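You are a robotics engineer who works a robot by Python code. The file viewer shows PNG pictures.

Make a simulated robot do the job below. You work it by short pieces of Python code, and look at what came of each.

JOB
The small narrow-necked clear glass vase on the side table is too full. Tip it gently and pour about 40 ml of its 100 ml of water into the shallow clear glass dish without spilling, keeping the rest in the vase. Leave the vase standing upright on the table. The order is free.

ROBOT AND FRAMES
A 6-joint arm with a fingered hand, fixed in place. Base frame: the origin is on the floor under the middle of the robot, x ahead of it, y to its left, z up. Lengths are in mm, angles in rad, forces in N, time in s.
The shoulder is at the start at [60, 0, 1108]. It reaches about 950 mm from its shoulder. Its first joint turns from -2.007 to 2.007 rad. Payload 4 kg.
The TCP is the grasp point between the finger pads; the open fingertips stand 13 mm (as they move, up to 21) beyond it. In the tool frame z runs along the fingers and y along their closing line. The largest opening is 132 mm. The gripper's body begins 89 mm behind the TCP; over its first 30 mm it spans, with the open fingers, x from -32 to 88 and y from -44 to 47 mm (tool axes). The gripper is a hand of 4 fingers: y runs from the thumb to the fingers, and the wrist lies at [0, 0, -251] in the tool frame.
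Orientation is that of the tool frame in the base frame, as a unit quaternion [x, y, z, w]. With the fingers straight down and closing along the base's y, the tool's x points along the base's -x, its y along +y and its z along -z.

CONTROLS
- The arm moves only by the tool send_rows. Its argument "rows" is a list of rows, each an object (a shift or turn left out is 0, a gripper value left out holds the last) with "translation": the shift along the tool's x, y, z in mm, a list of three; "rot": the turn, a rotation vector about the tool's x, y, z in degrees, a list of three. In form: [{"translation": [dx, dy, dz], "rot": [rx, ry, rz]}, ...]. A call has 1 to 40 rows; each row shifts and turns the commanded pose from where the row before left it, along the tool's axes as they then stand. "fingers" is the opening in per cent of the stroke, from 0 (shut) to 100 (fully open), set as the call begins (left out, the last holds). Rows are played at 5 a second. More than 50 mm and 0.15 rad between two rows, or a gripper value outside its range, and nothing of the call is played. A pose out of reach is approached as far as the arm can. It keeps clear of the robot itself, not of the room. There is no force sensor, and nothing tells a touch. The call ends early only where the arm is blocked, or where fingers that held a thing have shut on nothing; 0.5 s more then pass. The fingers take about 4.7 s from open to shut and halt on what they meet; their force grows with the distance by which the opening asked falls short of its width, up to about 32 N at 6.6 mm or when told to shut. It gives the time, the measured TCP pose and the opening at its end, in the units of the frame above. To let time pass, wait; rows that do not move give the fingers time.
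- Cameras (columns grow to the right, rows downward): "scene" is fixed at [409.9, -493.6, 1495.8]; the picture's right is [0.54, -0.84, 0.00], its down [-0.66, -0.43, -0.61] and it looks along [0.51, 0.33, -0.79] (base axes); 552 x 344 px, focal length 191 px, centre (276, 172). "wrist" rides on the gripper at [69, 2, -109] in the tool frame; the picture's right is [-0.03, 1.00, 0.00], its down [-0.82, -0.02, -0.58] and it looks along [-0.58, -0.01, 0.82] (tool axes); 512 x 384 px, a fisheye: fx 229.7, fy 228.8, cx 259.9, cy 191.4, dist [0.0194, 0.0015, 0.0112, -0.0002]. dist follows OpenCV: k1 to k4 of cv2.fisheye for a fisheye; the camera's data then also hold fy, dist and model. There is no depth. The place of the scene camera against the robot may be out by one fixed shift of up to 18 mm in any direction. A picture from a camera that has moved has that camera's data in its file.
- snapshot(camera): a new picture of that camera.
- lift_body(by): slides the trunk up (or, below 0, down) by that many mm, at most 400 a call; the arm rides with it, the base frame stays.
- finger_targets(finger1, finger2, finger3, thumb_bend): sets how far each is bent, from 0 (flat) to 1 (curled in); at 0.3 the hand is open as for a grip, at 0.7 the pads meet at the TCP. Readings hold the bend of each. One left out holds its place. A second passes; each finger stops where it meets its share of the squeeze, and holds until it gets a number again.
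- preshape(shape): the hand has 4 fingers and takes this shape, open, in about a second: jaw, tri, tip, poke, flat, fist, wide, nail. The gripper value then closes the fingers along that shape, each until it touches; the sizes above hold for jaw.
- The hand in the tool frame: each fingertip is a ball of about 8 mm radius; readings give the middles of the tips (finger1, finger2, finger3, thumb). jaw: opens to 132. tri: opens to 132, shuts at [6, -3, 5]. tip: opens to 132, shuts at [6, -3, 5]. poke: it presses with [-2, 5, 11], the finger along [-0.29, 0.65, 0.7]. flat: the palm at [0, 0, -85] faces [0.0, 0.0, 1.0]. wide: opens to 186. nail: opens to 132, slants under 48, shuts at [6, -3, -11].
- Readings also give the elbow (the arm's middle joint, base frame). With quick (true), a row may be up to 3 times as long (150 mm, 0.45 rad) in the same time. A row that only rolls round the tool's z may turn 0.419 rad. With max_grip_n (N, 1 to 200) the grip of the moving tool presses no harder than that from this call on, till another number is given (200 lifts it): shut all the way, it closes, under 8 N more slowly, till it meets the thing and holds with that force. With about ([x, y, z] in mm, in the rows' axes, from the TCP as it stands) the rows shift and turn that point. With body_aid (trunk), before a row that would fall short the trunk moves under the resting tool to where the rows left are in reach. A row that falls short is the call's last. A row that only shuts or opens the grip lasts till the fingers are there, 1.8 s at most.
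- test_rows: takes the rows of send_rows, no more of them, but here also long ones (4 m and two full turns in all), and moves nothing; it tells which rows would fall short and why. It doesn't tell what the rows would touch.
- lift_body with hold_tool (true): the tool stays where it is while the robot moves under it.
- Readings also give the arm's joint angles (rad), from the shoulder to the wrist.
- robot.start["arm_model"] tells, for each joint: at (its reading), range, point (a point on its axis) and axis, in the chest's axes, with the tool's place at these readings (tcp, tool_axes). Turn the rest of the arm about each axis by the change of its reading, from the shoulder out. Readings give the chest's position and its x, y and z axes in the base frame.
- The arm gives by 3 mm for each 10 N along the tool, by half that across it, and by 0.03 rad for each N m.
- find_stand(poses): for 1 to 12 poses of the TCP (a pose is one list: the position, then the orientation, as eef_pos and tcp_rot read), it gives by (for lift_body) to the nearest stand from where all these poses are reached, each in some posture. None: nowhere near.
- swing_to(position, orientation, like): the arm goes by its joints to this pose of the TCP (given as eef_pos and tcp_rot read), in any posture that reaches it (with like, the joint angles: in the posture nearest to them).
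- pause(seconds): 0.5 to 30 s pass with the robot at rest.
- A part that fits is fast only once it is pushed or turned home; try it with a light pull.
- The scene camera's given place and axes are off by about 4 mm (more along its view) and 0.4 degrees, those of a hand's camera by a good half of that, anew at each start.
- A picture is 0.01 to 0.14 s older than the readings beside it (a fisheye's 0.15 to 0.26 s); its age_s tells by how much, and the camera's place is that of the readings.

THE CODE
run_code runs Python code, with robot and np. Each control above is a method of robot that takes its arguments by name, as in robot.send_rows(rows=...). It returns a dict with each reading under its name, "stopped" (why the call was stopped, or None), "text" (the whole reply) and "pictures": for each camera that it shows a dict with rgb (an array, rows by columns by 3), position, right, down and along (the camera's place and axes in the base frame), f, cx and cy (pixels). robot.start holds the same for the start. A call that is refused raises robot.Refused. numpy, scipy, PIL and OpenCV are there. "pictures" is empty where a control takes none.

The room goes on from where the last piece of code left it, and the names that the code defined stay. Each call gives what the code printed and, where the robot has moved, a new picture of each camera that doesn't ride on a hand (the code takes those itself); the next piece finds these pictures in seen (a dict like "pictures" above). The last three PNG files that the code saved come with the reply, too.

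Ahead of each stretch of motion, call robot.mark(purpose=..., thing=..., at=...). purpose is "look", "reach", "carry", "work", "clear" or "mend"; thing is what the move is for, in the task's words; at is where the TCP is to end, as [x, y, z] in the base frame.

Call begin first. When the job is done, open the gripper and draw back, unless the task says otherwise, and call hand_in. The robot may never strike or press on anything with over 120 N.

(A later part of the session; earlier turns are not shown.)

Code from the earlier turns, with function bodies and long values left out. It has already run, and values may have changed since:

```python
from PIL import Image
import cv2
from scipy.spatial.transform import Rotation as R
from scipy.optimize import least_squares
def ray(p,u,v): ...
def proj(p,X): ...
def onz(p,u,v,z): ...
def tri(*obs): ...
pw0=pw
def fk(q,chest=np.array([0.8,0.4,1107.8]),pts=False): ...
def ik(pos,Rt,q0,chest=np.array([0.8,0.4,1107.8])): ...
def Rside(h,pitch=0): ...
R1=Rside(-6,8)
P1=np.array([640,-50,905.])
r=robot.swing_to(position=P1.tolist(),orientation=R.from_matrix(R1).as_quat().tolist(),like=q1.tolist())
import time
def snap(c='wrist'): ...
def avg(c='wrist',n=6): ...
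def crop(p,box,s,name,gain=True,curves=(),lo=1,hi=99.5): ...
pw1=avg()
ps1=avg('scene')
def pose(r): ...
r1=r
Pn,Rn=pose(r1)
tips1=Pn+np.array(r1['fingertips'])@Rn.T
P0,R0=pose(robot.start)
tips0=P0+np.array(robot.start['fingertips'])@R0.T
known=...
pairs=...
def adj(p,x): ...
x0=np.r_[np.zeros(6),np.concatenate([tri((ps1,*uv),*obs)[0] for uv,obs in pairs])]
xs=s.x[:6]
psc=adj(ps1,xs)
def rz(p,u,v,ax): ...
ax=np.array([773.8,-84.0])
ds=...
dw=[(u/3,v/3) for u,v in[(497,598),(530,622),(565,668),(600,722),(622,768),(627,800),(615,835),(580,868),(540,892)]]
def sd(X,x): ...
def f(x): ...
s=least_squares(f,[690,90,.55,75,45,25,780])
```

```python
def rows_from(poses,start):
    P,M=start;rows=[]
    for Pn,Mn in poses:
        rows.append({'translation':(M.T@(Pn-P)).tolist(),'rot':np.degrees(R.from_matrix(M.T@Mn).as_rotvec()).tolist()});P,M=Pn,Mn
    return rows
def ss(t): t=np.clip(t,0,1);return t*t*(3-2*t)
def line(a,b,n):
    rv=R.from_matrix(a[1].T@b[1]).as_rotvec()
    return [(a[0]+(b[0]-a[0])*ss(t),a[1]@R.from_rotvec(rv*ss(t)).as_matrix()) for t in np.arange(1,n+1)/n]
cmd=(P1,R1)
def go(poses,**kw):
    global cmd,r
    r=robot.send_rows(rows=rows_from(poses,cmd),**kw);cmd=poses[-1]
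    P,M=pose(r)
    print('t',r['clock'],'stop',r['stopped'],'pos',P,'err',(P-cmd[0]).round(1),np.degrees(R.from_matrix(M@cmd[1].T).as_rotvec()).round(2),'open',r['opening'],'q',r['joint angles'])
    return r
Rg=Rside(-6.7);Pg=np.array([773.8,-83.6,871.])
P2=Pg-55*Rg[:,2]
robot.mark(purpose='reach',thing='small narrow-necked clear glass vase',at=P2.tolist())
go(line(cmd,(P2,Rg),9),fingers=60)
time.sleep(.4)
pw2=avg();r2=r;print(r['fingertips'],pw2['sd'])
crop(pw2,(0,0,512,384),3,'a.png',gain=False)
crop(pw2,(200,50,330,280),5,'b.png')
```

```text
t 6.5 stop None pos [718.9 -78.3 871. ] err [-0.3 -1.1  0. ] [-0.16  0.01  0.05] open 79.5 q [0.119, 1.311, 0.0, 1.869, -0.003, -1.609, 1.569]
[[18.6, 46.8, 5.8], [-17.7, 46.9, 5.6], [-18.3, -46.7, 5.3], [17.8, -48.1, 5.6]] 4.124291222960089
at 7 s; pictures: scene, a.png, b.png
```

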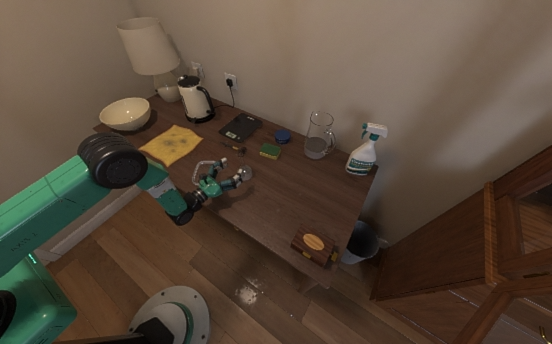

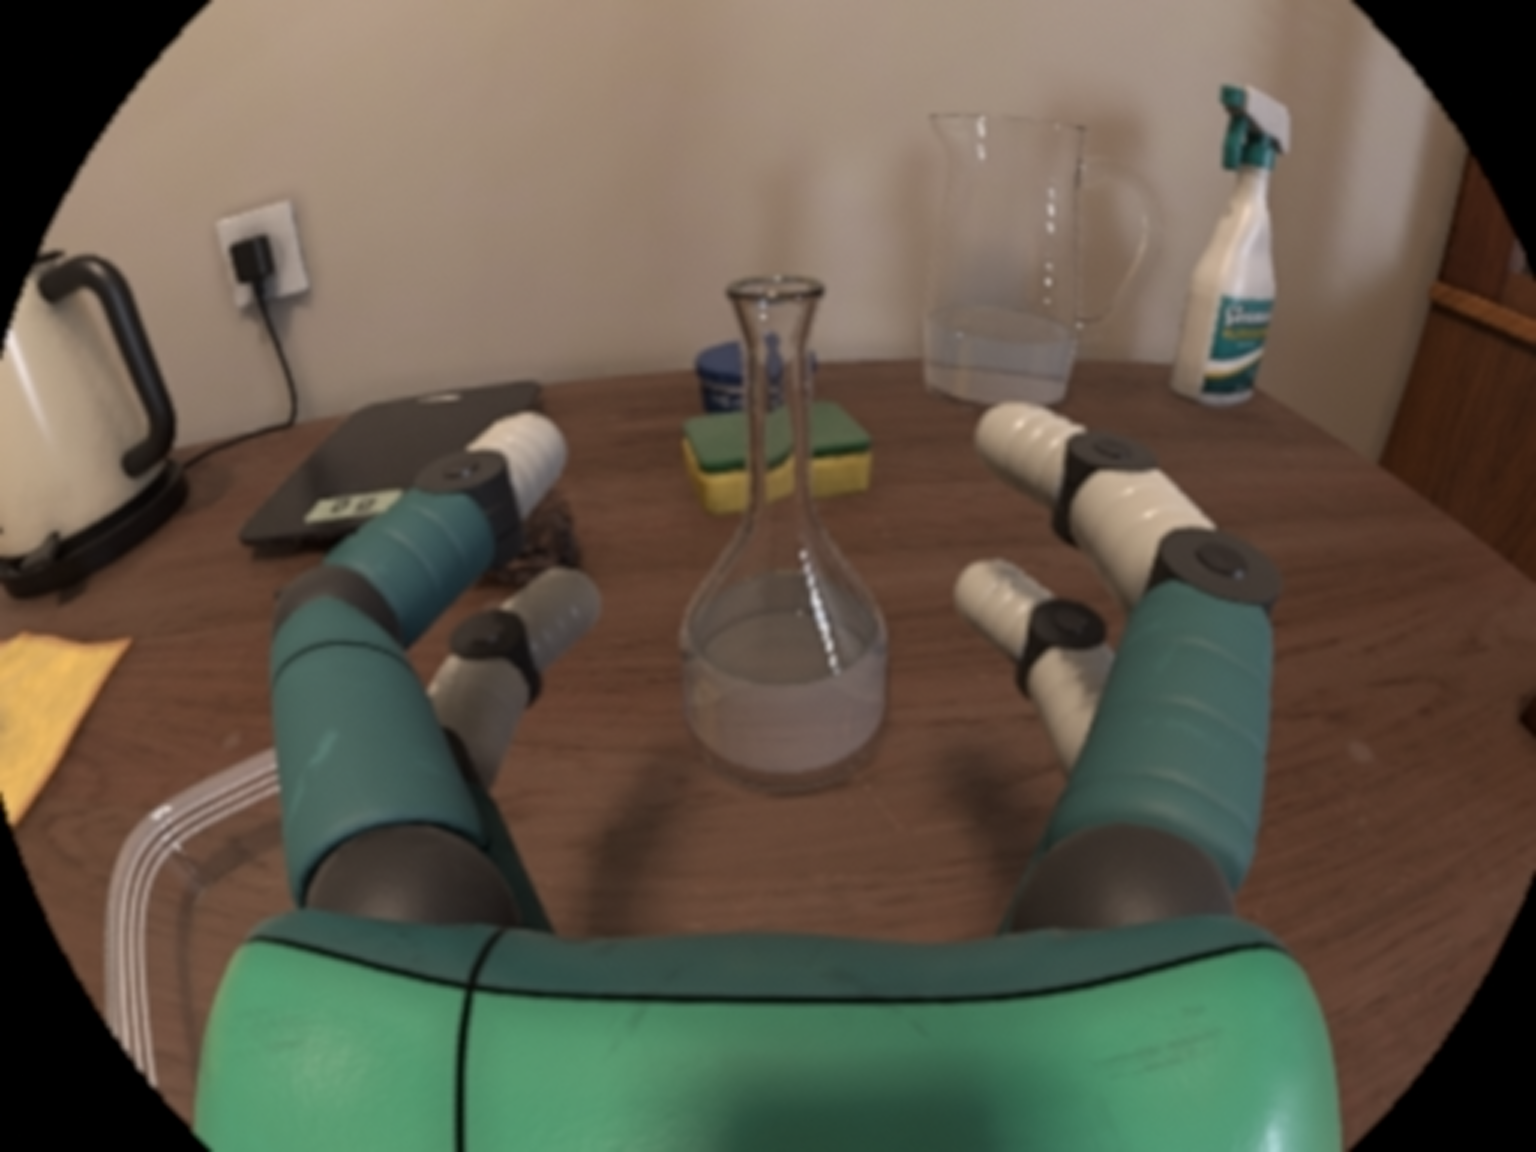

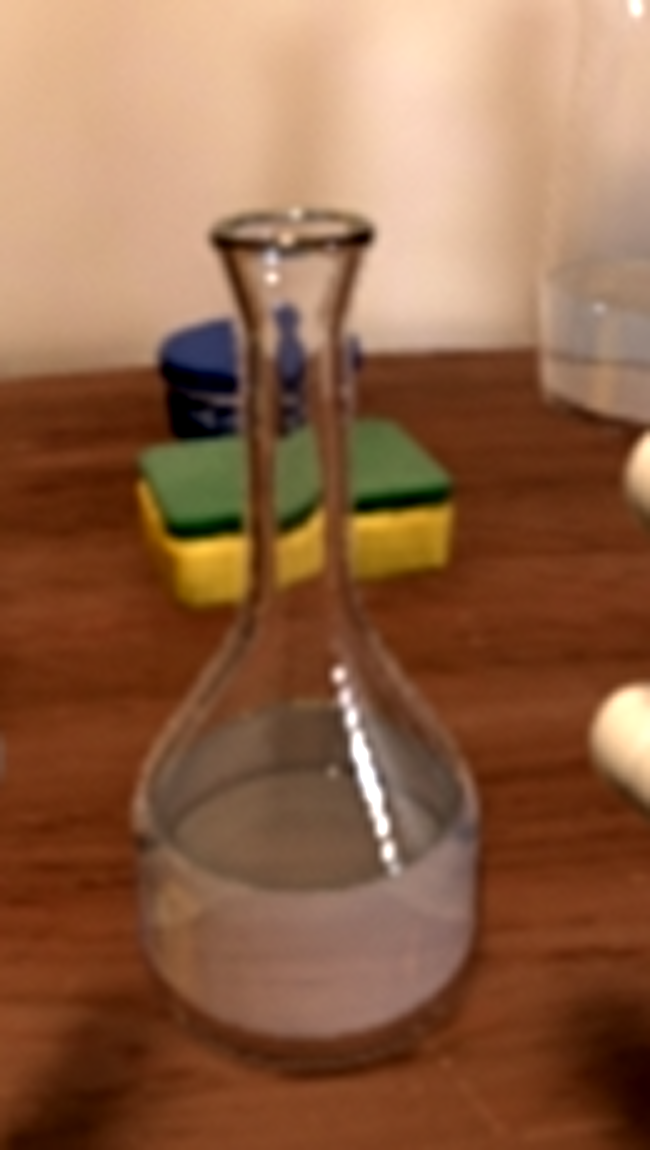

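```python
def sph(p,C,rad,n=40):
    d=C-p['position'];L=np.linalg.norm(d);d/=L;a=np.cross(d,[0,0,1.]);a/=np.linalg.norm(a);b=np.cross(d,a);t=np.linspace(0,2*np.pi,n,endpoint=False)
    return proj(p,C+rad/np.sqrt(1-(rad/L)**2)*(np.outer(np.cos(t),a)+np.outer(np.sin(t),b)))
Pn,Rn=pose(r2);tips2=Pn+np.array(r2['fingertips'])@Rn.T
crop(pw2,(130,120,400,240),6,'a.png',curves=[(sph(pw2,t,8),(0,255,0)) for t in tips2])
crop(pw1,(120,120,410,240),6,'b.png',curves=[(sph(pw1,t,8),(0,255,0)) for t in tips1])
print('cam in tool',Rn.T@(pw2['position']-Pn))
print('lip',tri((pw1,230+385/8,80+103/8),(pw2,200+294/5,50+233/5)),tri((pw1,230+385/8,80+103/8),(pw2,200+294/5,50+233/5),(psc,240.8,154.3)))
for n,uv,x in[('base',(1120,880),26),('mid',(1220,562),30),('dist',(1112,448),28)]:
    o,d=ray(pw2,uv[0]/3,uv[1]/3);o=Rn.T@(o-Pn);d=Rn.T@d;print(n,(o+d*(x-o[0])/d[0]).round())
crop(pw2,(215,160,305,270),10,'c.png')
```

```text
cam in tool [  69.41352121    1.65402645 -109.25436957]
lip (array([785.4, -86.1, 904.5]), [np.float64(0.5), np.float64(0.5)]) (array([774.7, -83.7, 908.3]), [np.float64(1.0), np.float64(1.9), np.float64(2.4)])
base [ 26.  25. -87.]
mid [ 30.  51. -53.]
dist [ 28.  52. -19.]
at 7 s; pictures: a.png, b.png, c.png
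```

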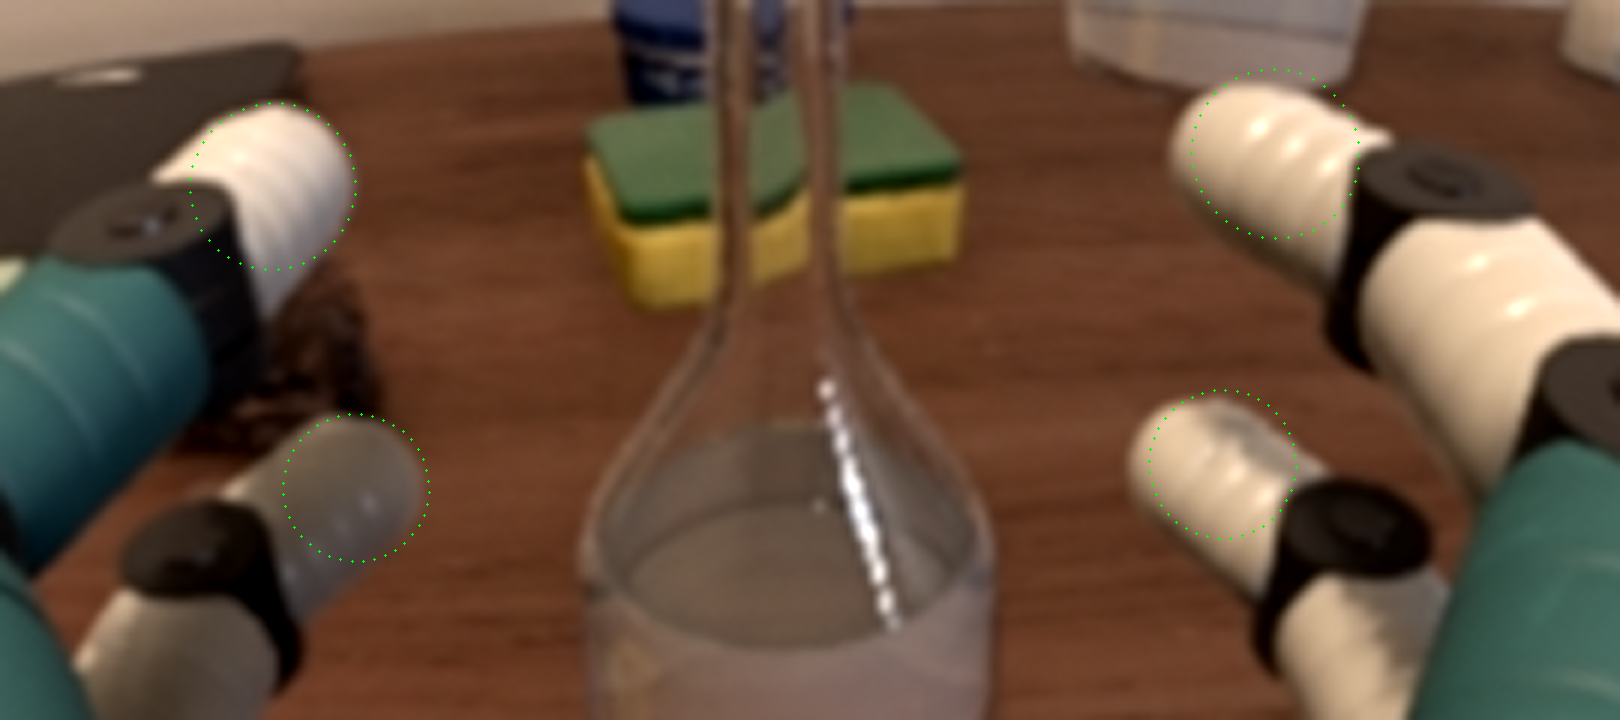

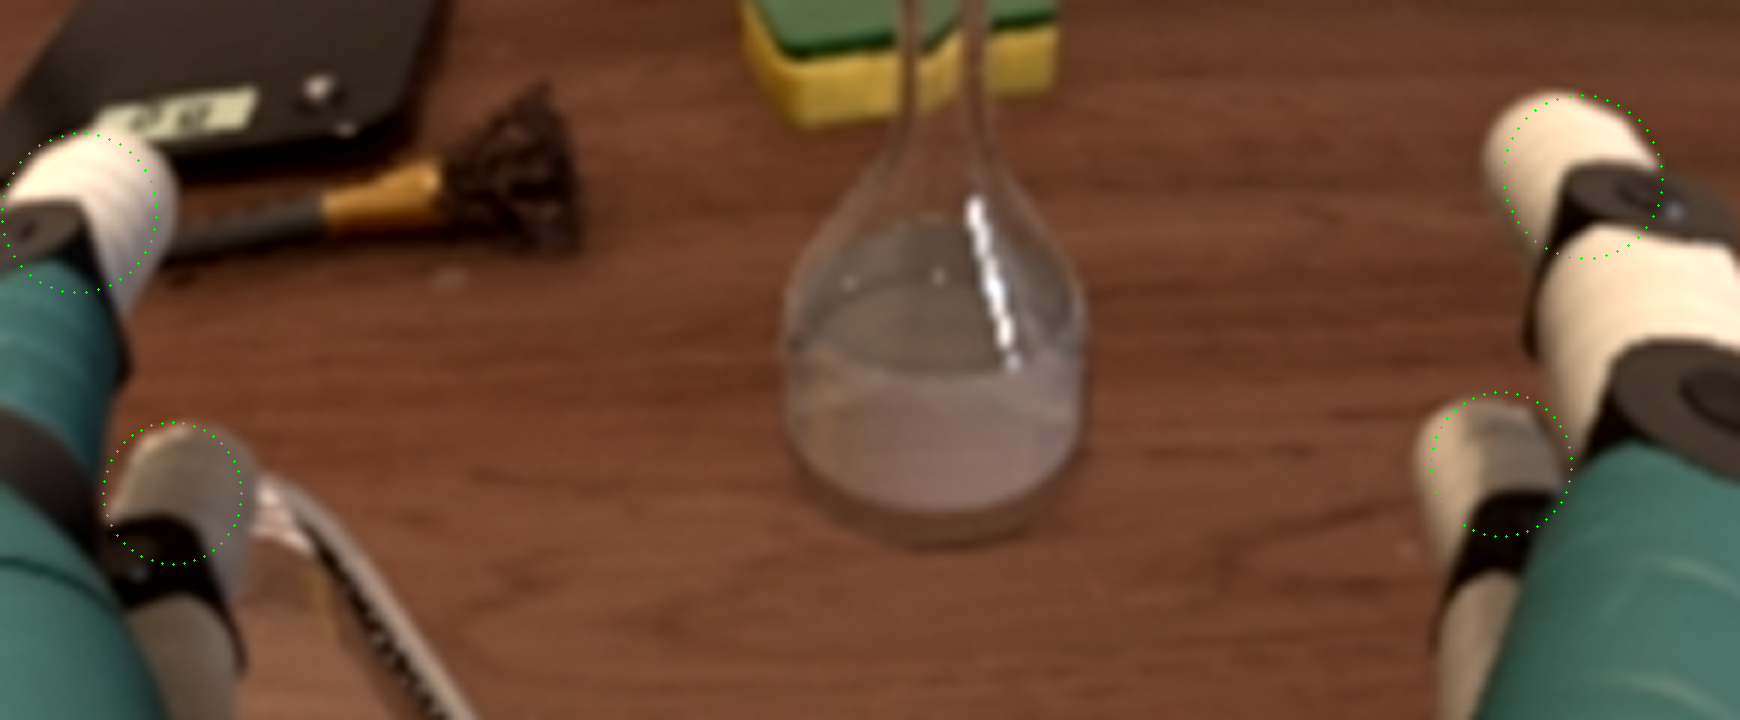

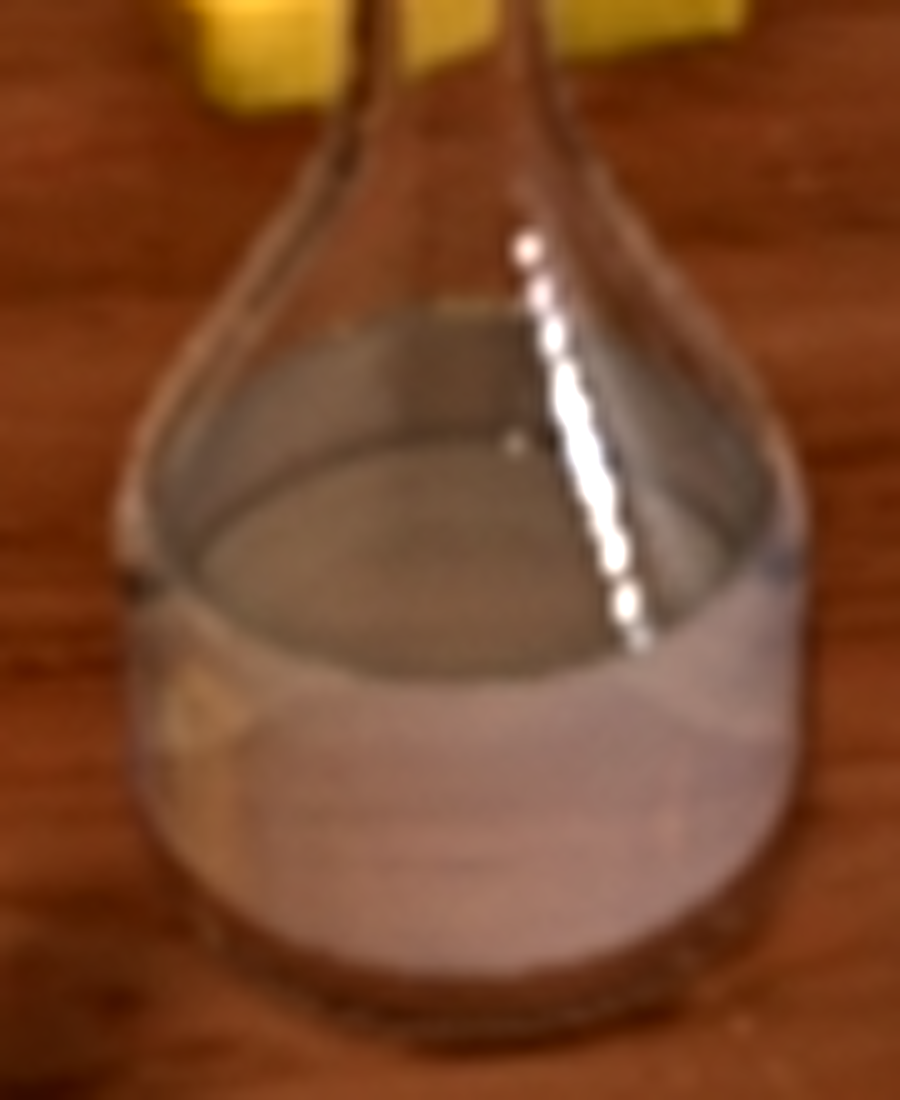

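```python
A=lambda u,v:(pw1,230+u/8,80+v/8)
B=lambda u,v:(pw2,215+u/10,160+v/10)
B5=lambda u,v:(pw2,200+u/5,50+v/5)
for n,a,b in[('surf front',(368,825),(470,685)),('surf back',(370,612),(458,308)),('water bottom',(365,1003),(480,978)),('base',(365,1052),(482,1055))]:
    print(n,tri(A(*a),B(*b)))
e2=[(B5(209,236),B5(378,232)),(B5(226,280),B5(361,280)),(B5(237,330),B5(352,330)),(B5(241,400),B5(352,400)),(B5(246,480),B5(351,480)),(B5(247,550),B5(354,550)),(B(330,120),B(575,120)),(B(283,200),B(622,200)),(B(215,300),B(695,300)),(B(150,400),B(765,400)),(B(114,510),B(806,510)),(B(126,700),B(805,700)),(B(135,790),B(793,790))]
for a,b in e2: print(np.round(rz(*a,ax),1),np.round(rz(*b,ax),1))
print('cloth',tri((pw2,132/3,638/3),(pw1,250/3,543/3),(pw0,443/2,529/2)))
print('sponge',tri(B5(188,605),A(190,493)),tri(B5(452,482),A(535,325)))
print('axis in tool',Rn.T@(np.r_[ax,871]-Pn))
```

```text
surf front (array([758. , -81.7, 795.3]), [np.float64(1.2), np.float64(1.2)])
surf back (array([784.2, -85.1, 818.3]), [np.float64(0.7), np.float64(0.7)])
water bottom (array([749. , -80.7, 763.8]), [np.float64(1.4), np.float64(1.4)])
base (array([746.7, -80.5, 754.1]), [np.float64(1.3), np.float64(1.3)])
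[ 11.6 906.8] [ 12.3 906.8]
[  9.5 900.1] [  9.9 899.6]
[  8.3 892.4] [  8.5 891.9]
[  8.2 881.3] [  8.5 880.8]
[  8. 868.] [  8.3 867.5]
[  8.4 855.7] [  8.8 855.2]
[ 10.1 844.6] [ 10.2 844. ]
[ 14.5 837.3] [ 14.2 836.4]
[ 21.  828.2] [ 20.7 826.8]
[ 27.6 819. ] [ 27.4 817.2]
[ 32.1 807.8] [ 31.9 805.6]
[ 33.8 784.2] [ 33.6 781.7]
[ 34.3 771.5] [ 33.4 768.6]
cloth (array([850.6, 270.1, 764.7]), [np.float64(2.7), np.float64(4.1), np.float64(2.5)])
sponge (array([915.4, -64. , 765.7]), [np.float64(0.2), np.float64(0.2)]) (array([1001.2, -167.2,  761.9]), [np.float64(0.8), np.float64(0.8)])
axis in tool [-7.09152640e-03 -6.93382362e-01  5.51907526e+01]
at 7 s; pictures: none, as the robot has not moved
```

```python
P3=Pg-2*Rg[:,2]-0.7*Rg[:,1]
robot.mark(purpose='reach',thing='small narrow-necked clear glass vase',at=P3.tolist())
go(line(cmd,(P3,Rg),8),fingers=32)
time.sleep(.4)
pw3=avg();r3=r;print(r['fingertips'],pw3['sd'])
Pn,Rn=pose(r3);tips3=Pn+np.array(r3['fingertips'])@Rn.T
crop(pw3,(0,0,512,384),3,'a.png',gain=False,curves=[(sph(pw3,t,8),(0,255,0)) for t in tips3])
crop(pw3,(205,95,315,215),9,'b.png')
crop(pw3,(205,190,320,310),9,'c.png')
```

```text
t 8.5 stop None pos [771.2 -82.1 870.6] err [-0.7  0.6 -0.4] [0.   0.   0.05] open 40.6 q [0.117, 1.335, 0.0, 1.67, -0.002, -1.433, 1.569]
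[[17.4, 29.3, 5.3], [-18.3, 29.4, 4.9], [-18.2, -29.6, 5.0], [17.6, -29.2, 4.0]] 2.923642874415547
at 9 s; pictures: scene, a.png, b.png, c.png
```

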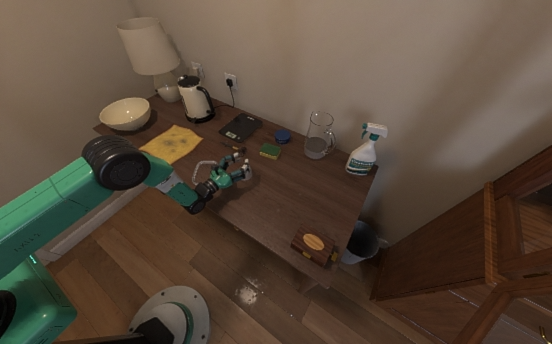

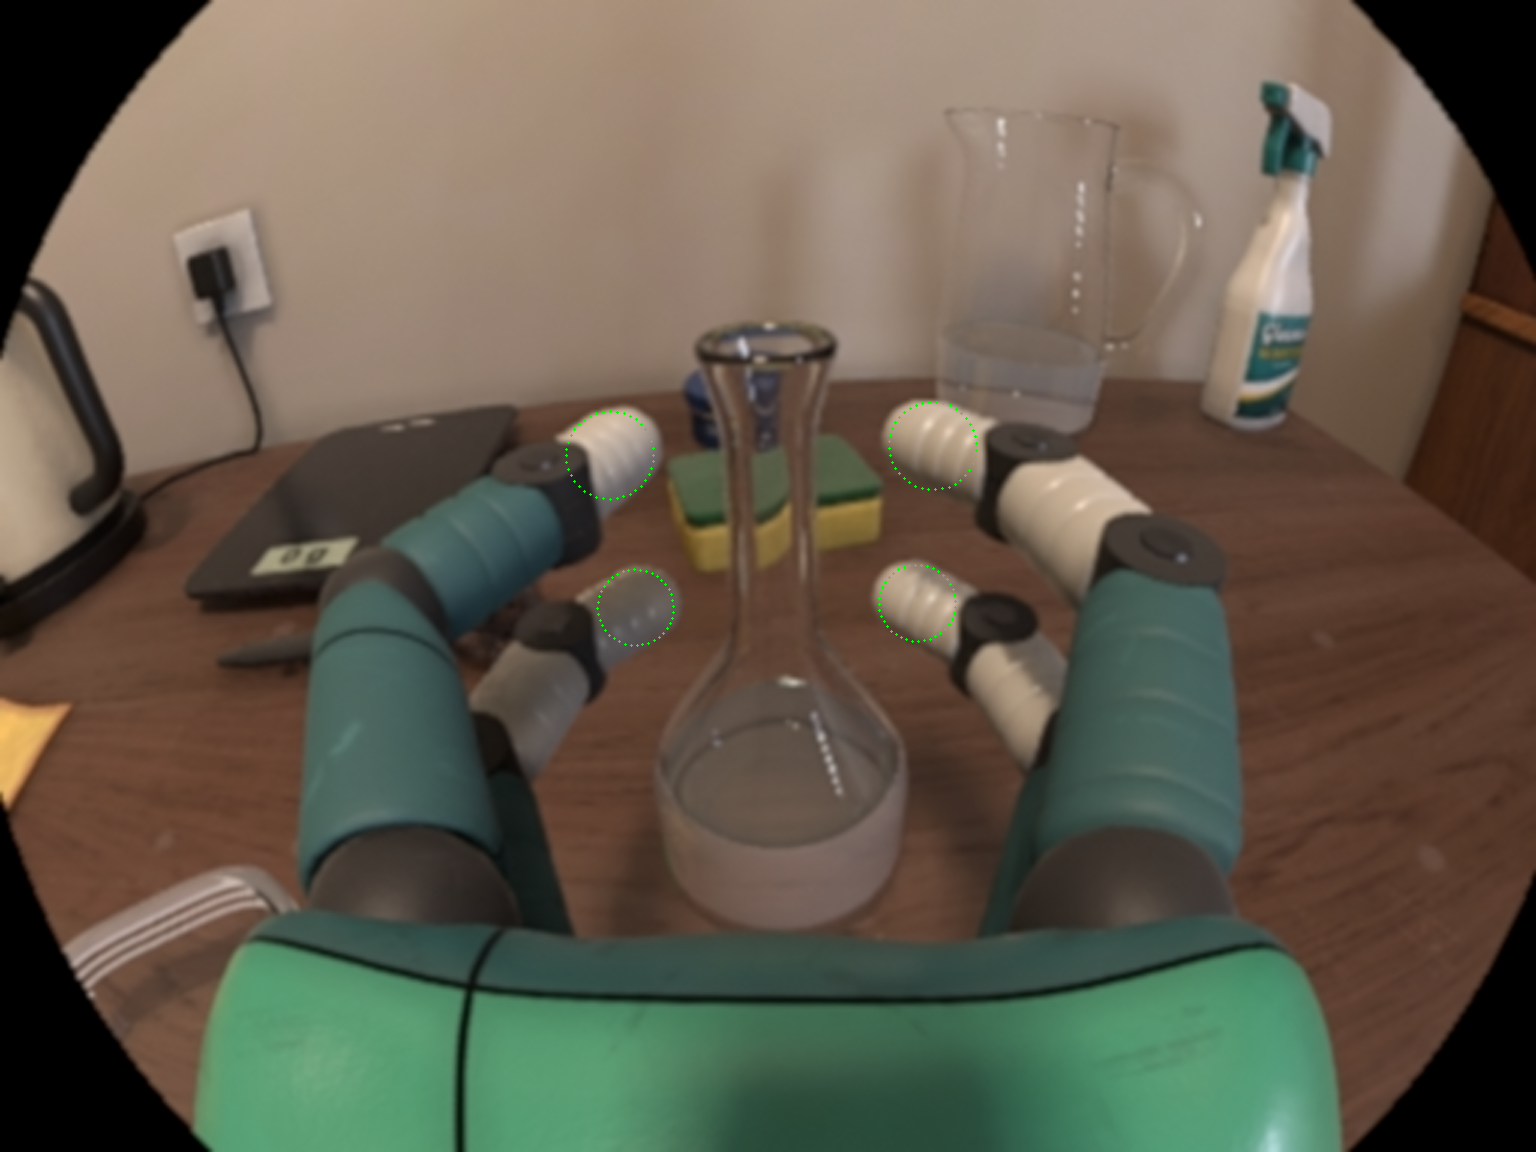

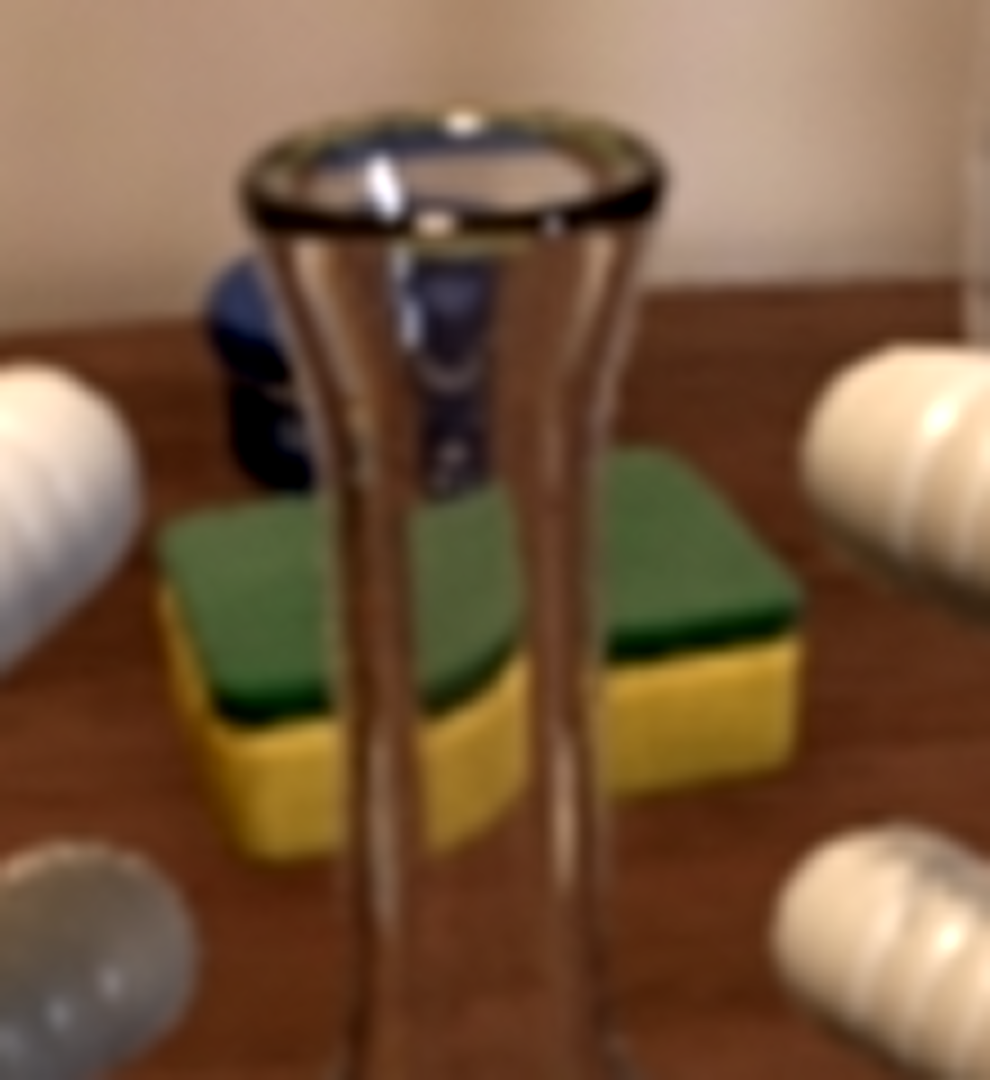

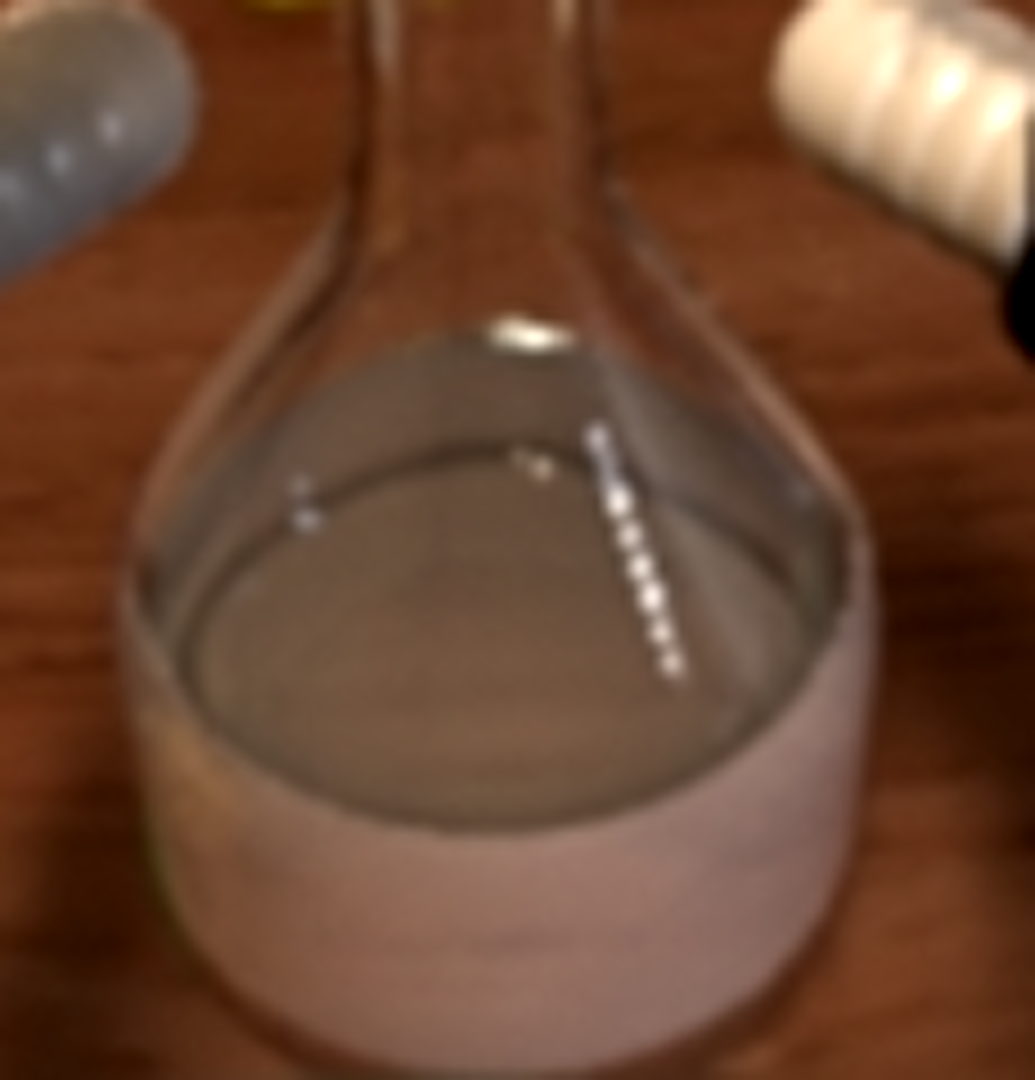

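```python
C=lambda u,v:(pw3,205+u/9,95+v/9)
D=lambda u,v:(pw3,205+u/9,190+v/9)
print('lip',tri(A(385,103),B5(294,233),C(453,181)),tri(B5(294,233),C(453,181)))
print('lipL',tri(A(295,102),B5(211,236),C(240,188)),'lipR',tri(A(474,103),B5(376,231),C(668,176)))
print('front',tri(A(368,825),B(470,685),D(503,838)),tri(B(470,685),D(503,838)))
print('back',tri(A(370,612),B(458,308),D(490,328)))
print('wbot',tri(A(365,1003),B(480,978),D(510,1072)),tri(B(480,978),D(510,1072)))
e3=[(C(238,188),C(670,176)),(C(272,290),C(636,290)),(C(308,400),C(613,400)),(C(324,520),C(608,520)),(C(330,650),C(606,650)),(C(336,800),C(608,780)),(D(338,100),D(612,100)),(D(332,200),D(632,200)),(D(258,300),D(706,300)),(D(192,400),D(785,400)),(D(138,500),D(856,500)),(D(118,600),D(880,600)),(D(130,740),D(873,740)),(D(155,870),D(848,870))]
for axx in ([774,-83.2],[777,-83.5],[780,-83.9]):
    print(axx)
    for e in (e2,e3): print([tuple(((np.array(rz(*a,np.array(axx)))+rz(*b,np.array(axx)))/2).round(1).tolist()) for a,b in e])
for a,b in e3:
    o,d=ray(pw3,(a[1]+b[1])/2,(a[2]+b[2])/2);o=Rn.T@(o-Pn);d=Rn.T@d;print((o+d*(4-o[2])/d[2]).round(1))
for a,b in[(C(142,472),C(803,457)),(C(199,950),C(773,935))]:
    o,d=ray(pw3,(a[1]+b[1])/2,(a[2]+b[2])/2);o=Rn.T@(o-Pn);d=Rn.T@d;print('tips mid',(o+d*(4-o[2])/d[2]).round(1))
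```

```text
lip (array([777.9, -84.2, 906.6]), [np.float64(1.2), np.float64(1.0), np.float64(1.6)]) (array([780.8, -84. , 905.5]), [np.float64(1.2), np.float64(1.2)])
lipL (array([775.7, -72.1, 907.7]), [np.float64(1.4), np.float64(1.3), np.float64(1.4)]) lipR (array([783.9, -97.6, 904.6]), [np.float64(1.1), np.float64(0.4), np.float64(1.5)])
front (array([747.4, -80.1, 805.3]), [np.float64(1.2), np.float64(1.5), np.float64(0.4)]) (array([747.6, -80.6, 804.6]), [np.float64(0.9), np.float64(0.9)])
back (array([797.7, -86.1, 809.2]), [np.float64(1.2), np.float64(1.1), np.float64(1.6)])
wbot (array([745.3, -79.9, 768.2]), [np.float64(1.1), np.float64(1.7), np.float64(0.6)]) (array([745.6, -80.4, 767.2]), [np.float64(1.1), np.float64(1.1)])
[774, -83.2]
[(12.0, 906.8), (9.7, 899.8), (8.4, 892.1), (8.3, 881.0), (8.2, 867.7), (8.6, 855.4), (10.1, 844.2), (14.3, 836.8), (20.9, 827.4), (27.5, 818.0), (32.0, 806.6), (33.7, 782.8), (33.9, 770.0)]
[(11.7, 908.2), (10.1, 901.7), (8.7, 894.9), (8.3, 887.2), (8.4, 878.5), (8.7, 868.3), (9.2, 855.1), (10.5, 846.4), (16.2, 838.0), (22.3, 829.7), (28.2, 821.3), (31.4, 810.9), (33.1, 792.6), (33.6, 771.4)]
[777, -83.5]
[(12.2, 906.2), (9.9, 899.1), (8.6, 891.2), (8.5, 879.9), (8.3, 866.4), (8.8, 853.8), (10.3, 842.5), (14.6, 834.9), (21.2, 825.4), (28.0, 815.7), (32.6, 804.1), (34.3, 779.9), (34.5, 766.8)]
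[(12.1, 907.3), (10.4, 900.7), (8.9, 893.7), (8.6, 885.8), (8.6, 876.8), (8.9, 866.3), (9.5, 852.8), (10.8, 843.8), (16.7, 835.3), (23.0, 826.7), (28.9, 818.0), (32.2, 807.4), (34.0, 788.6), (34.5, 766.8)]
[780, -83.9]
[(12.4, 905.6), (10.1, 898.3), (8.7, 890.3), (8.6, 878.8), (8.5, 865.0), (8.9, 852.2), (10.5, 840.7), (14.9, 833.0), (21.6, 823.3), (28.5, 813.5), (33.2, 801.7), (34.9, 777.0), (35.2, 763.7)]
[(12.4, 906.4), (10.7, 899.7), (9.2, 892.5), (8.8, 884.4), (8.9, 875.1), (9.1, 864.4), (9.7, 850.4), (11.1, 841.3), (17.1, 832.5), (23.6, 823.7), (29.7, 814.8), (33.1, 803.9), (34.9, 784.6), (35.5, 762.2)]
[36.8 -0.1  4. ]
[30.3 -0.3  4. ]
[23.5 -0.2  4. ]
[15.8 -0.1  4. ]
[ 6.8 -0.2  4. ]
[-3.5 -0.3  4. ]
[-17.   -0.5   4. ]
[-26.   -0.3   4. ]
[-35.8  -0.5   4. ]
[-46.5  -0.3   4. ]
[-58.3   0.    4. ]
[-71.5  -0.1   4. ]
[-92.9  -0.3   4. ]
[-116.8   -0.8    4. ]
tips mid [19.4  0.4  4. ]
tips mid [-15.9   0.3   4. ]
at 9 s; pictures: none, as the robot has not moved
```

```python
P4=Pn+4.2*Rg[:,2]-0.6*Rg[:,1]+np.array([0,0,-1.])
print(P4,P4-cmd[0])
robot.mark(purpose='reach',thing='small narrow-necked clear glass vase',at=P4.tolist())
go(line(cmd,(P4,Rg),2)+[(P4,Rg)]*7,fingers=0,max_grip_n=28)
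time.sleep(.4)
pw4=avg();r4=r;print(r['fingertips'],r['bend'],pw4['sd'])
Pn,Rn=pose(r4);tips4=Pn+np.array(r4['fingertips'])@Rn.T
crop(pw4,(0,0,512,384),3,'a.png',gain=False)
crop(pw4,(205,95,315,215),9,'b.png')
crop(pw4,(205,190,320,310),9,'c.png')
```

```text
[775.44131917 -81.99411471 869.6       ] [ 3.54599095  0.67732437 -1.4       ]
t 11.0 stop stopped in row 9: the held thing left the tool; the commanded pose is now the measured one pos [775.8 -81.3 869.6] err [0.4 0.7 0. ] [-0.08  0.    0.3 ] open 0.0 q [0.113, 1.339, 0.0, 1.656, 0.0, -1.422, 1.569]
[[17.6, 6.3, 4.0], [-17.5, 6.0, 5.2], [-18.4, -3.8, 3.9], [17.3, -5.1, 5.4]] [0.71, 0.71, 0.71, 0.7] 2.9550822900410574
at 12 s; pictures: scene, a.png, b.png, c.png
```

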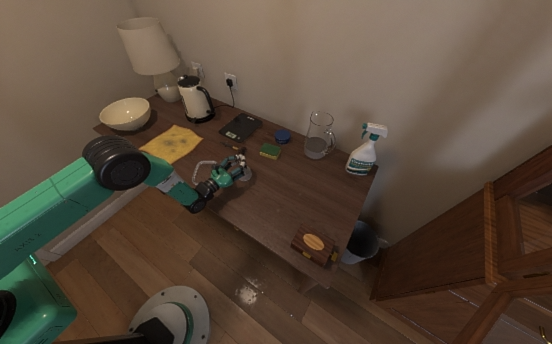

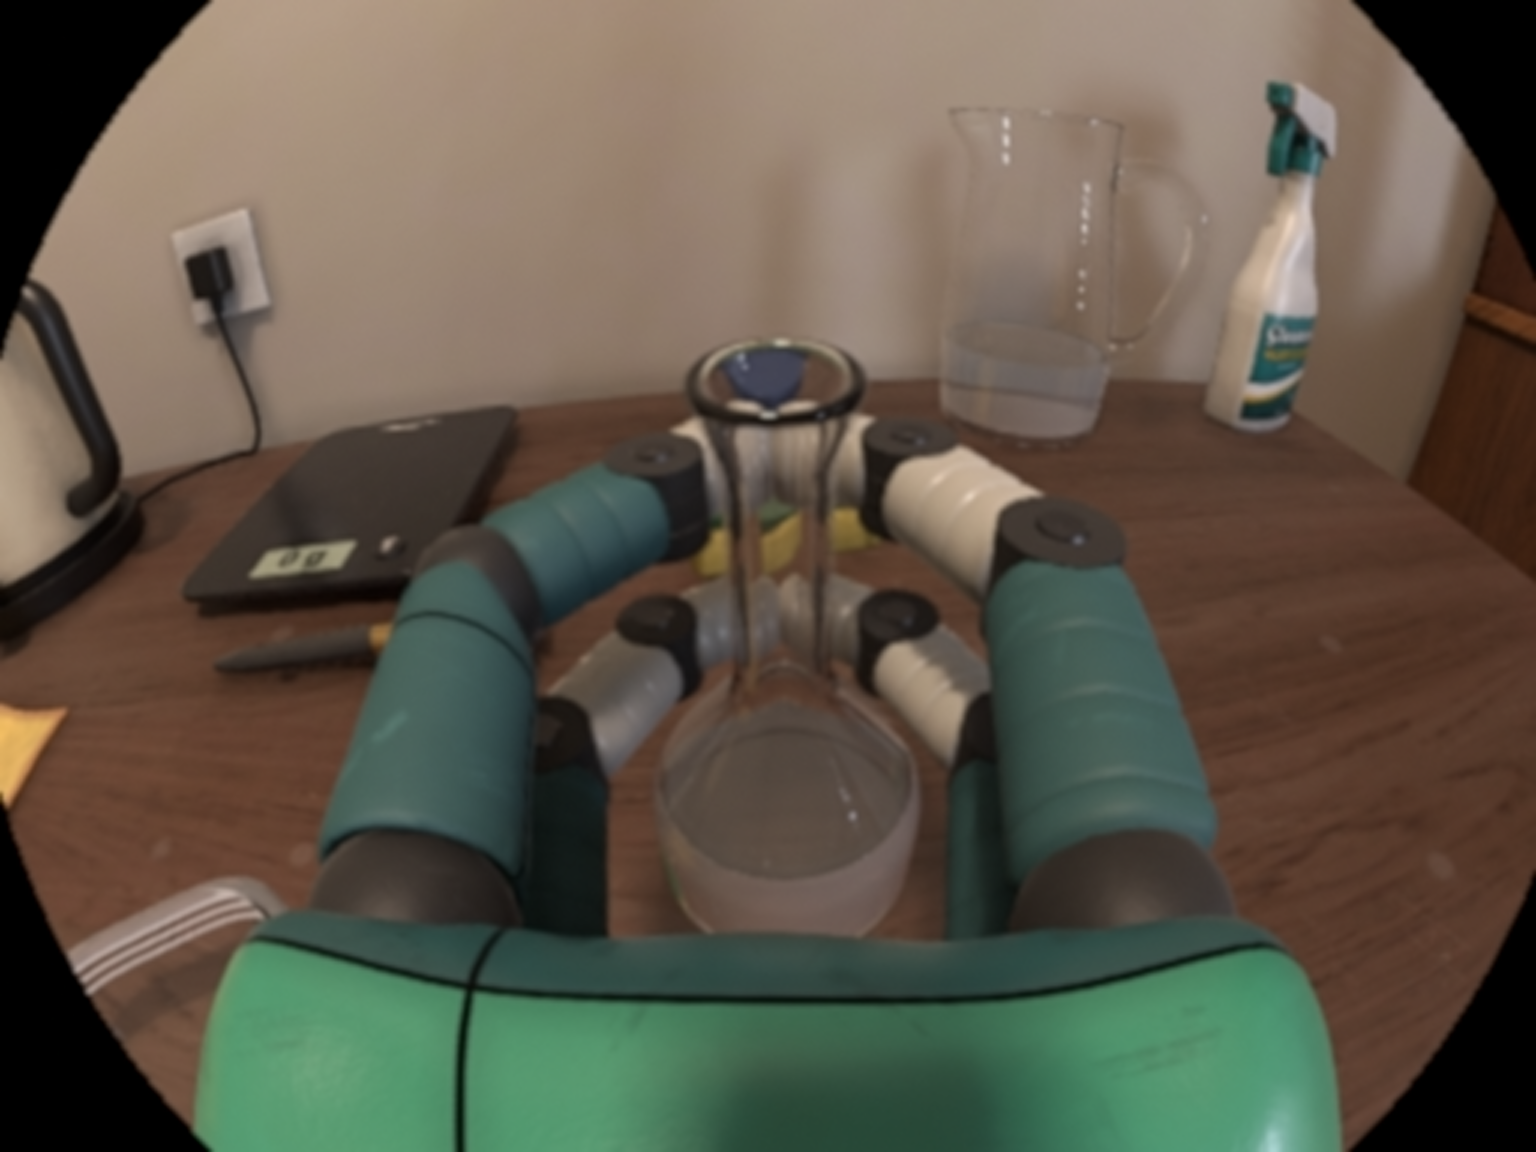

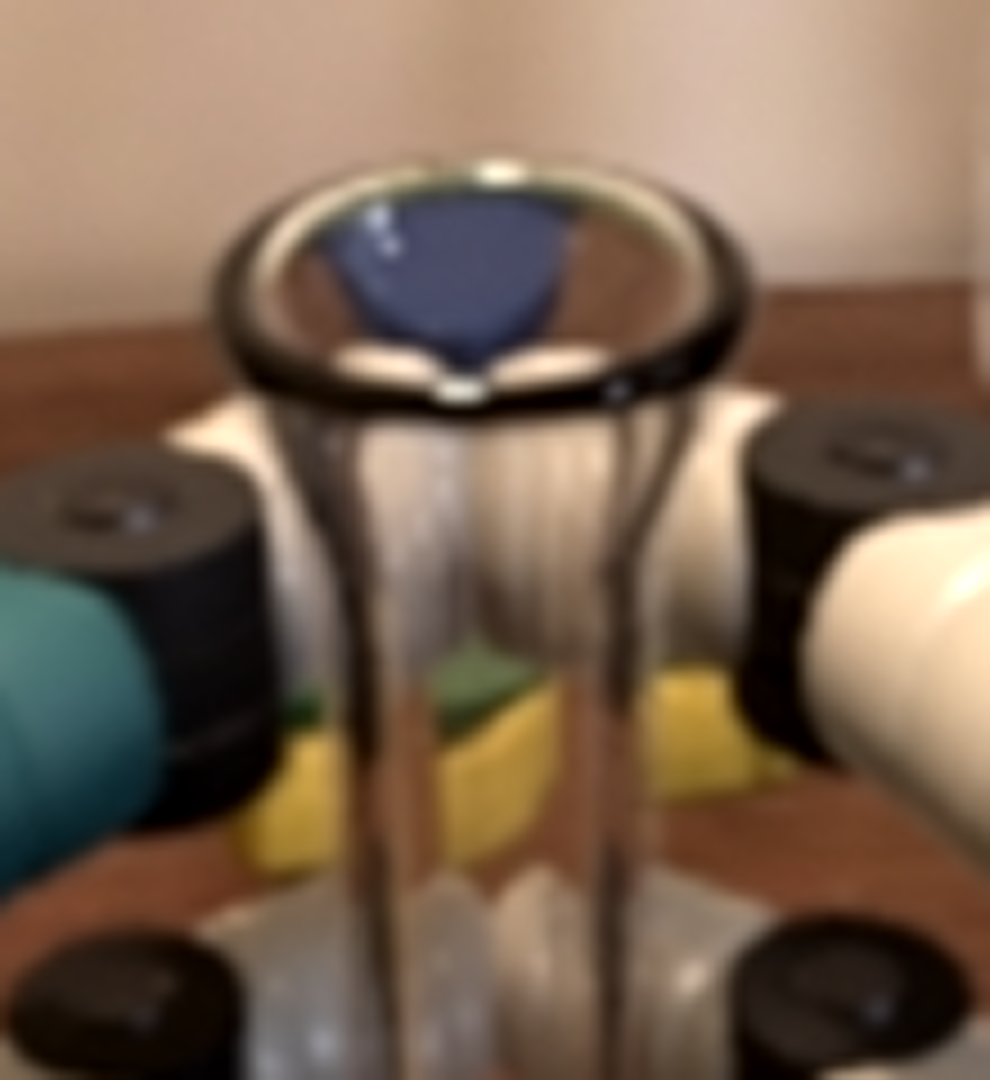

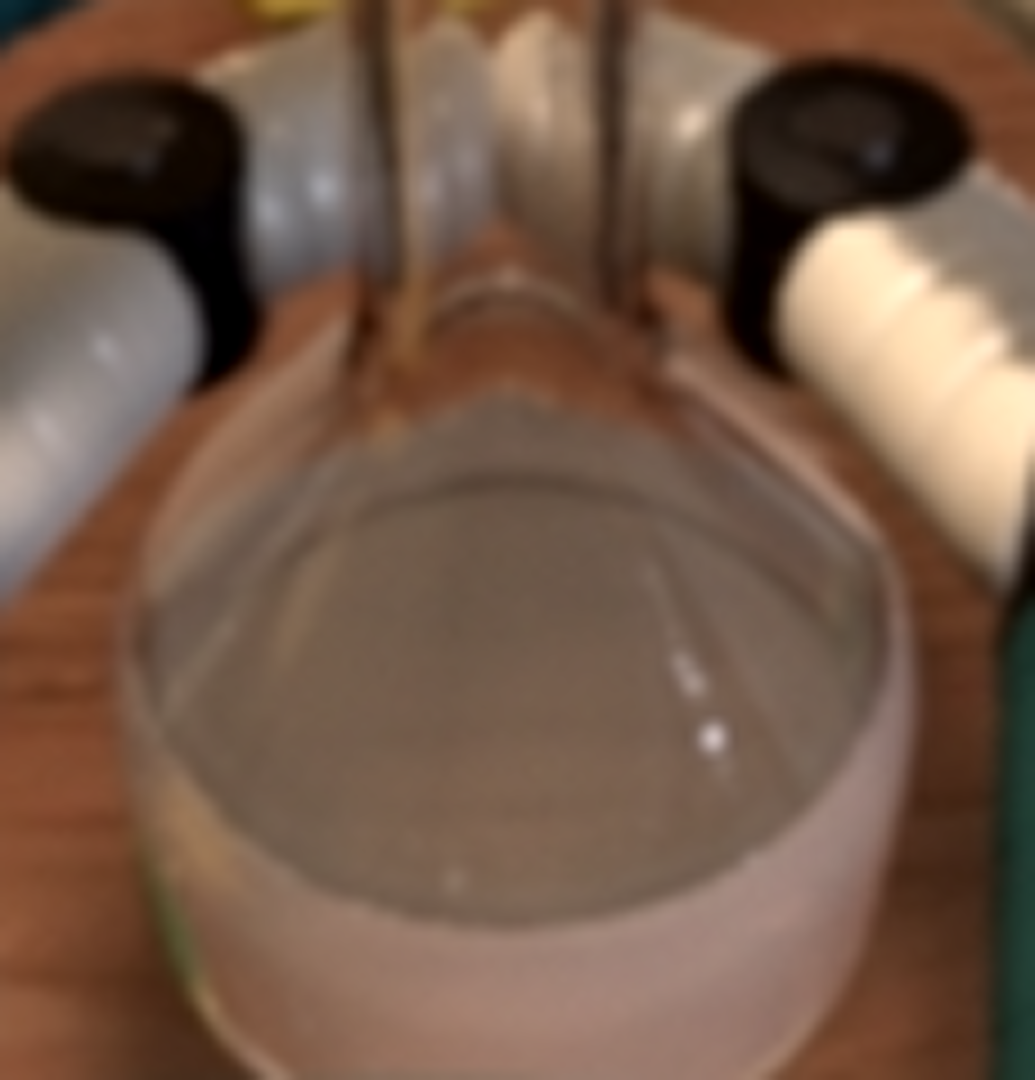

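```python
cmd=pose(r4)
pw5=avg();print(np.abs(pw5['rgb']-pw4['rgb'])[110:300,220:300].mean())
def gray(p): return cv2.cvtColor(np.array(p['rgb'],np.float32),cv2.COLOR_RGB2GRAY)
def top(p,z,xr=(600,950),yr=(-330,300),st=1.,col=False):
    X,Y=np.meshgrid(np.arange(xr[1],xr[0],-st),np.arange(yr[1],yr[0],-st),indexing='ij')
    uv=proj(p,np.c_[X.ravel(),Y.ravel(),np.full(X.size,z)]).reshape(*X.shape,2).astype(np.float32)-.5
    return cv2.remap(np.array(p['rgb'],np.float32) if col else gray(p),uv[...,0],uv[...,1],cv2.INTER_CUBIC)
ims=[np.clip((top(p,762,col=True)-40)*2.5,0,255).astype('uint8') for p in(pw1,pw2,pw3,psc)]
Image.fromarray(np.vstack([np.hstack(ims[:2]),np.hstack(ims[2:])])).resize((1764,980),Image.BICUBIC).save('a.png')
e1=[(A(*a),A(*b)) for a,b in [((293,100),(476,103)),((305,160),(461,160)),((314,220),(448,220)),((316,300),(442,300)),((316,400),(438,400)),((313,470),(440,470)),((297,520),(452,520)),((262,570),(483,570)),((222,630),(522,630)),((178,700),(560,700)),((160,780),(572,780)),((163,880),(568,880))]]
from scipy.interpolate import PchipInterpolator as PC
def env(e,ax,zs):
    out=[]
    for side in(0,1):
        p=e[0][side][0];u=np.array([x[side][1] for x in e]);v=np.array([x[side][2] for x in e]);vv=np.linspace(v[0],v[-1],200);uu=PC(v,u)(vv)
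        rr=[]
        for a,b in zip(uu,vv):
            o,d=ray(p,a,b);X=o+np.outer((zs-o[2])/d[2],d);rr.append(np.linalg.norm(X[:,:2]-ax,axis=1))
        out.append(np.min(rr,0))
    return np.mean(out,0)
zs=np.arange(765,910,5.)
print(np.c_[zs,np.array([env(e,np.array([778.5,-83.8]),zs) for e in(e1,e2,e3)]).T].round(1))
```

```text
3.036754385964912
[[765.   36.3  34.9  35.1]
 [770.   35.8  34.9  35. ]
 [775.   35.8  34.8  35. ]
 [780.   35.5  34.5  34.7]
 [785.   35.2  34.1  34.4]
 [790.   34.9  33.8  34. ]
 [795.   34.1  33.5  33.6]
 [800.   32.9  33.   32.7]
 [805.   31.1  30.9  30.3]
 [810.   28.3  28.3  27.6]
 [815.   25.5  25.1  25. ]
 [820.   22.7  22.1  22.2]
 [825.   19.9  19.   19.4]
 [830.   17.   16.   16.2]
 [835.   14.   13.   13.3]
 [840.   11.8  10.7  11.3]
 [845.   10.2   9.7  10.3]
 [850.    9.4   9.1   9.7]
 [855.    9.1   8.7   9.4]
 [860.    8.9   8.5   9.2]
 [865.    8.8   8.4   9. ]
 [870.    8.8   8.4   8.9]
 [875.    8.9   8.5   8.8]
 [880.    8.9   8.6   8.7]
 [885.    9.    8.6   8.7]
 [890.    9.2   8.6   8.8]
 [895.    9.8   9.2   9.3]
 [900.   10.7  10.3  10.5]
 [905.   11.6  11.9  11.7]]
at 12 s; pictures: a.png
```

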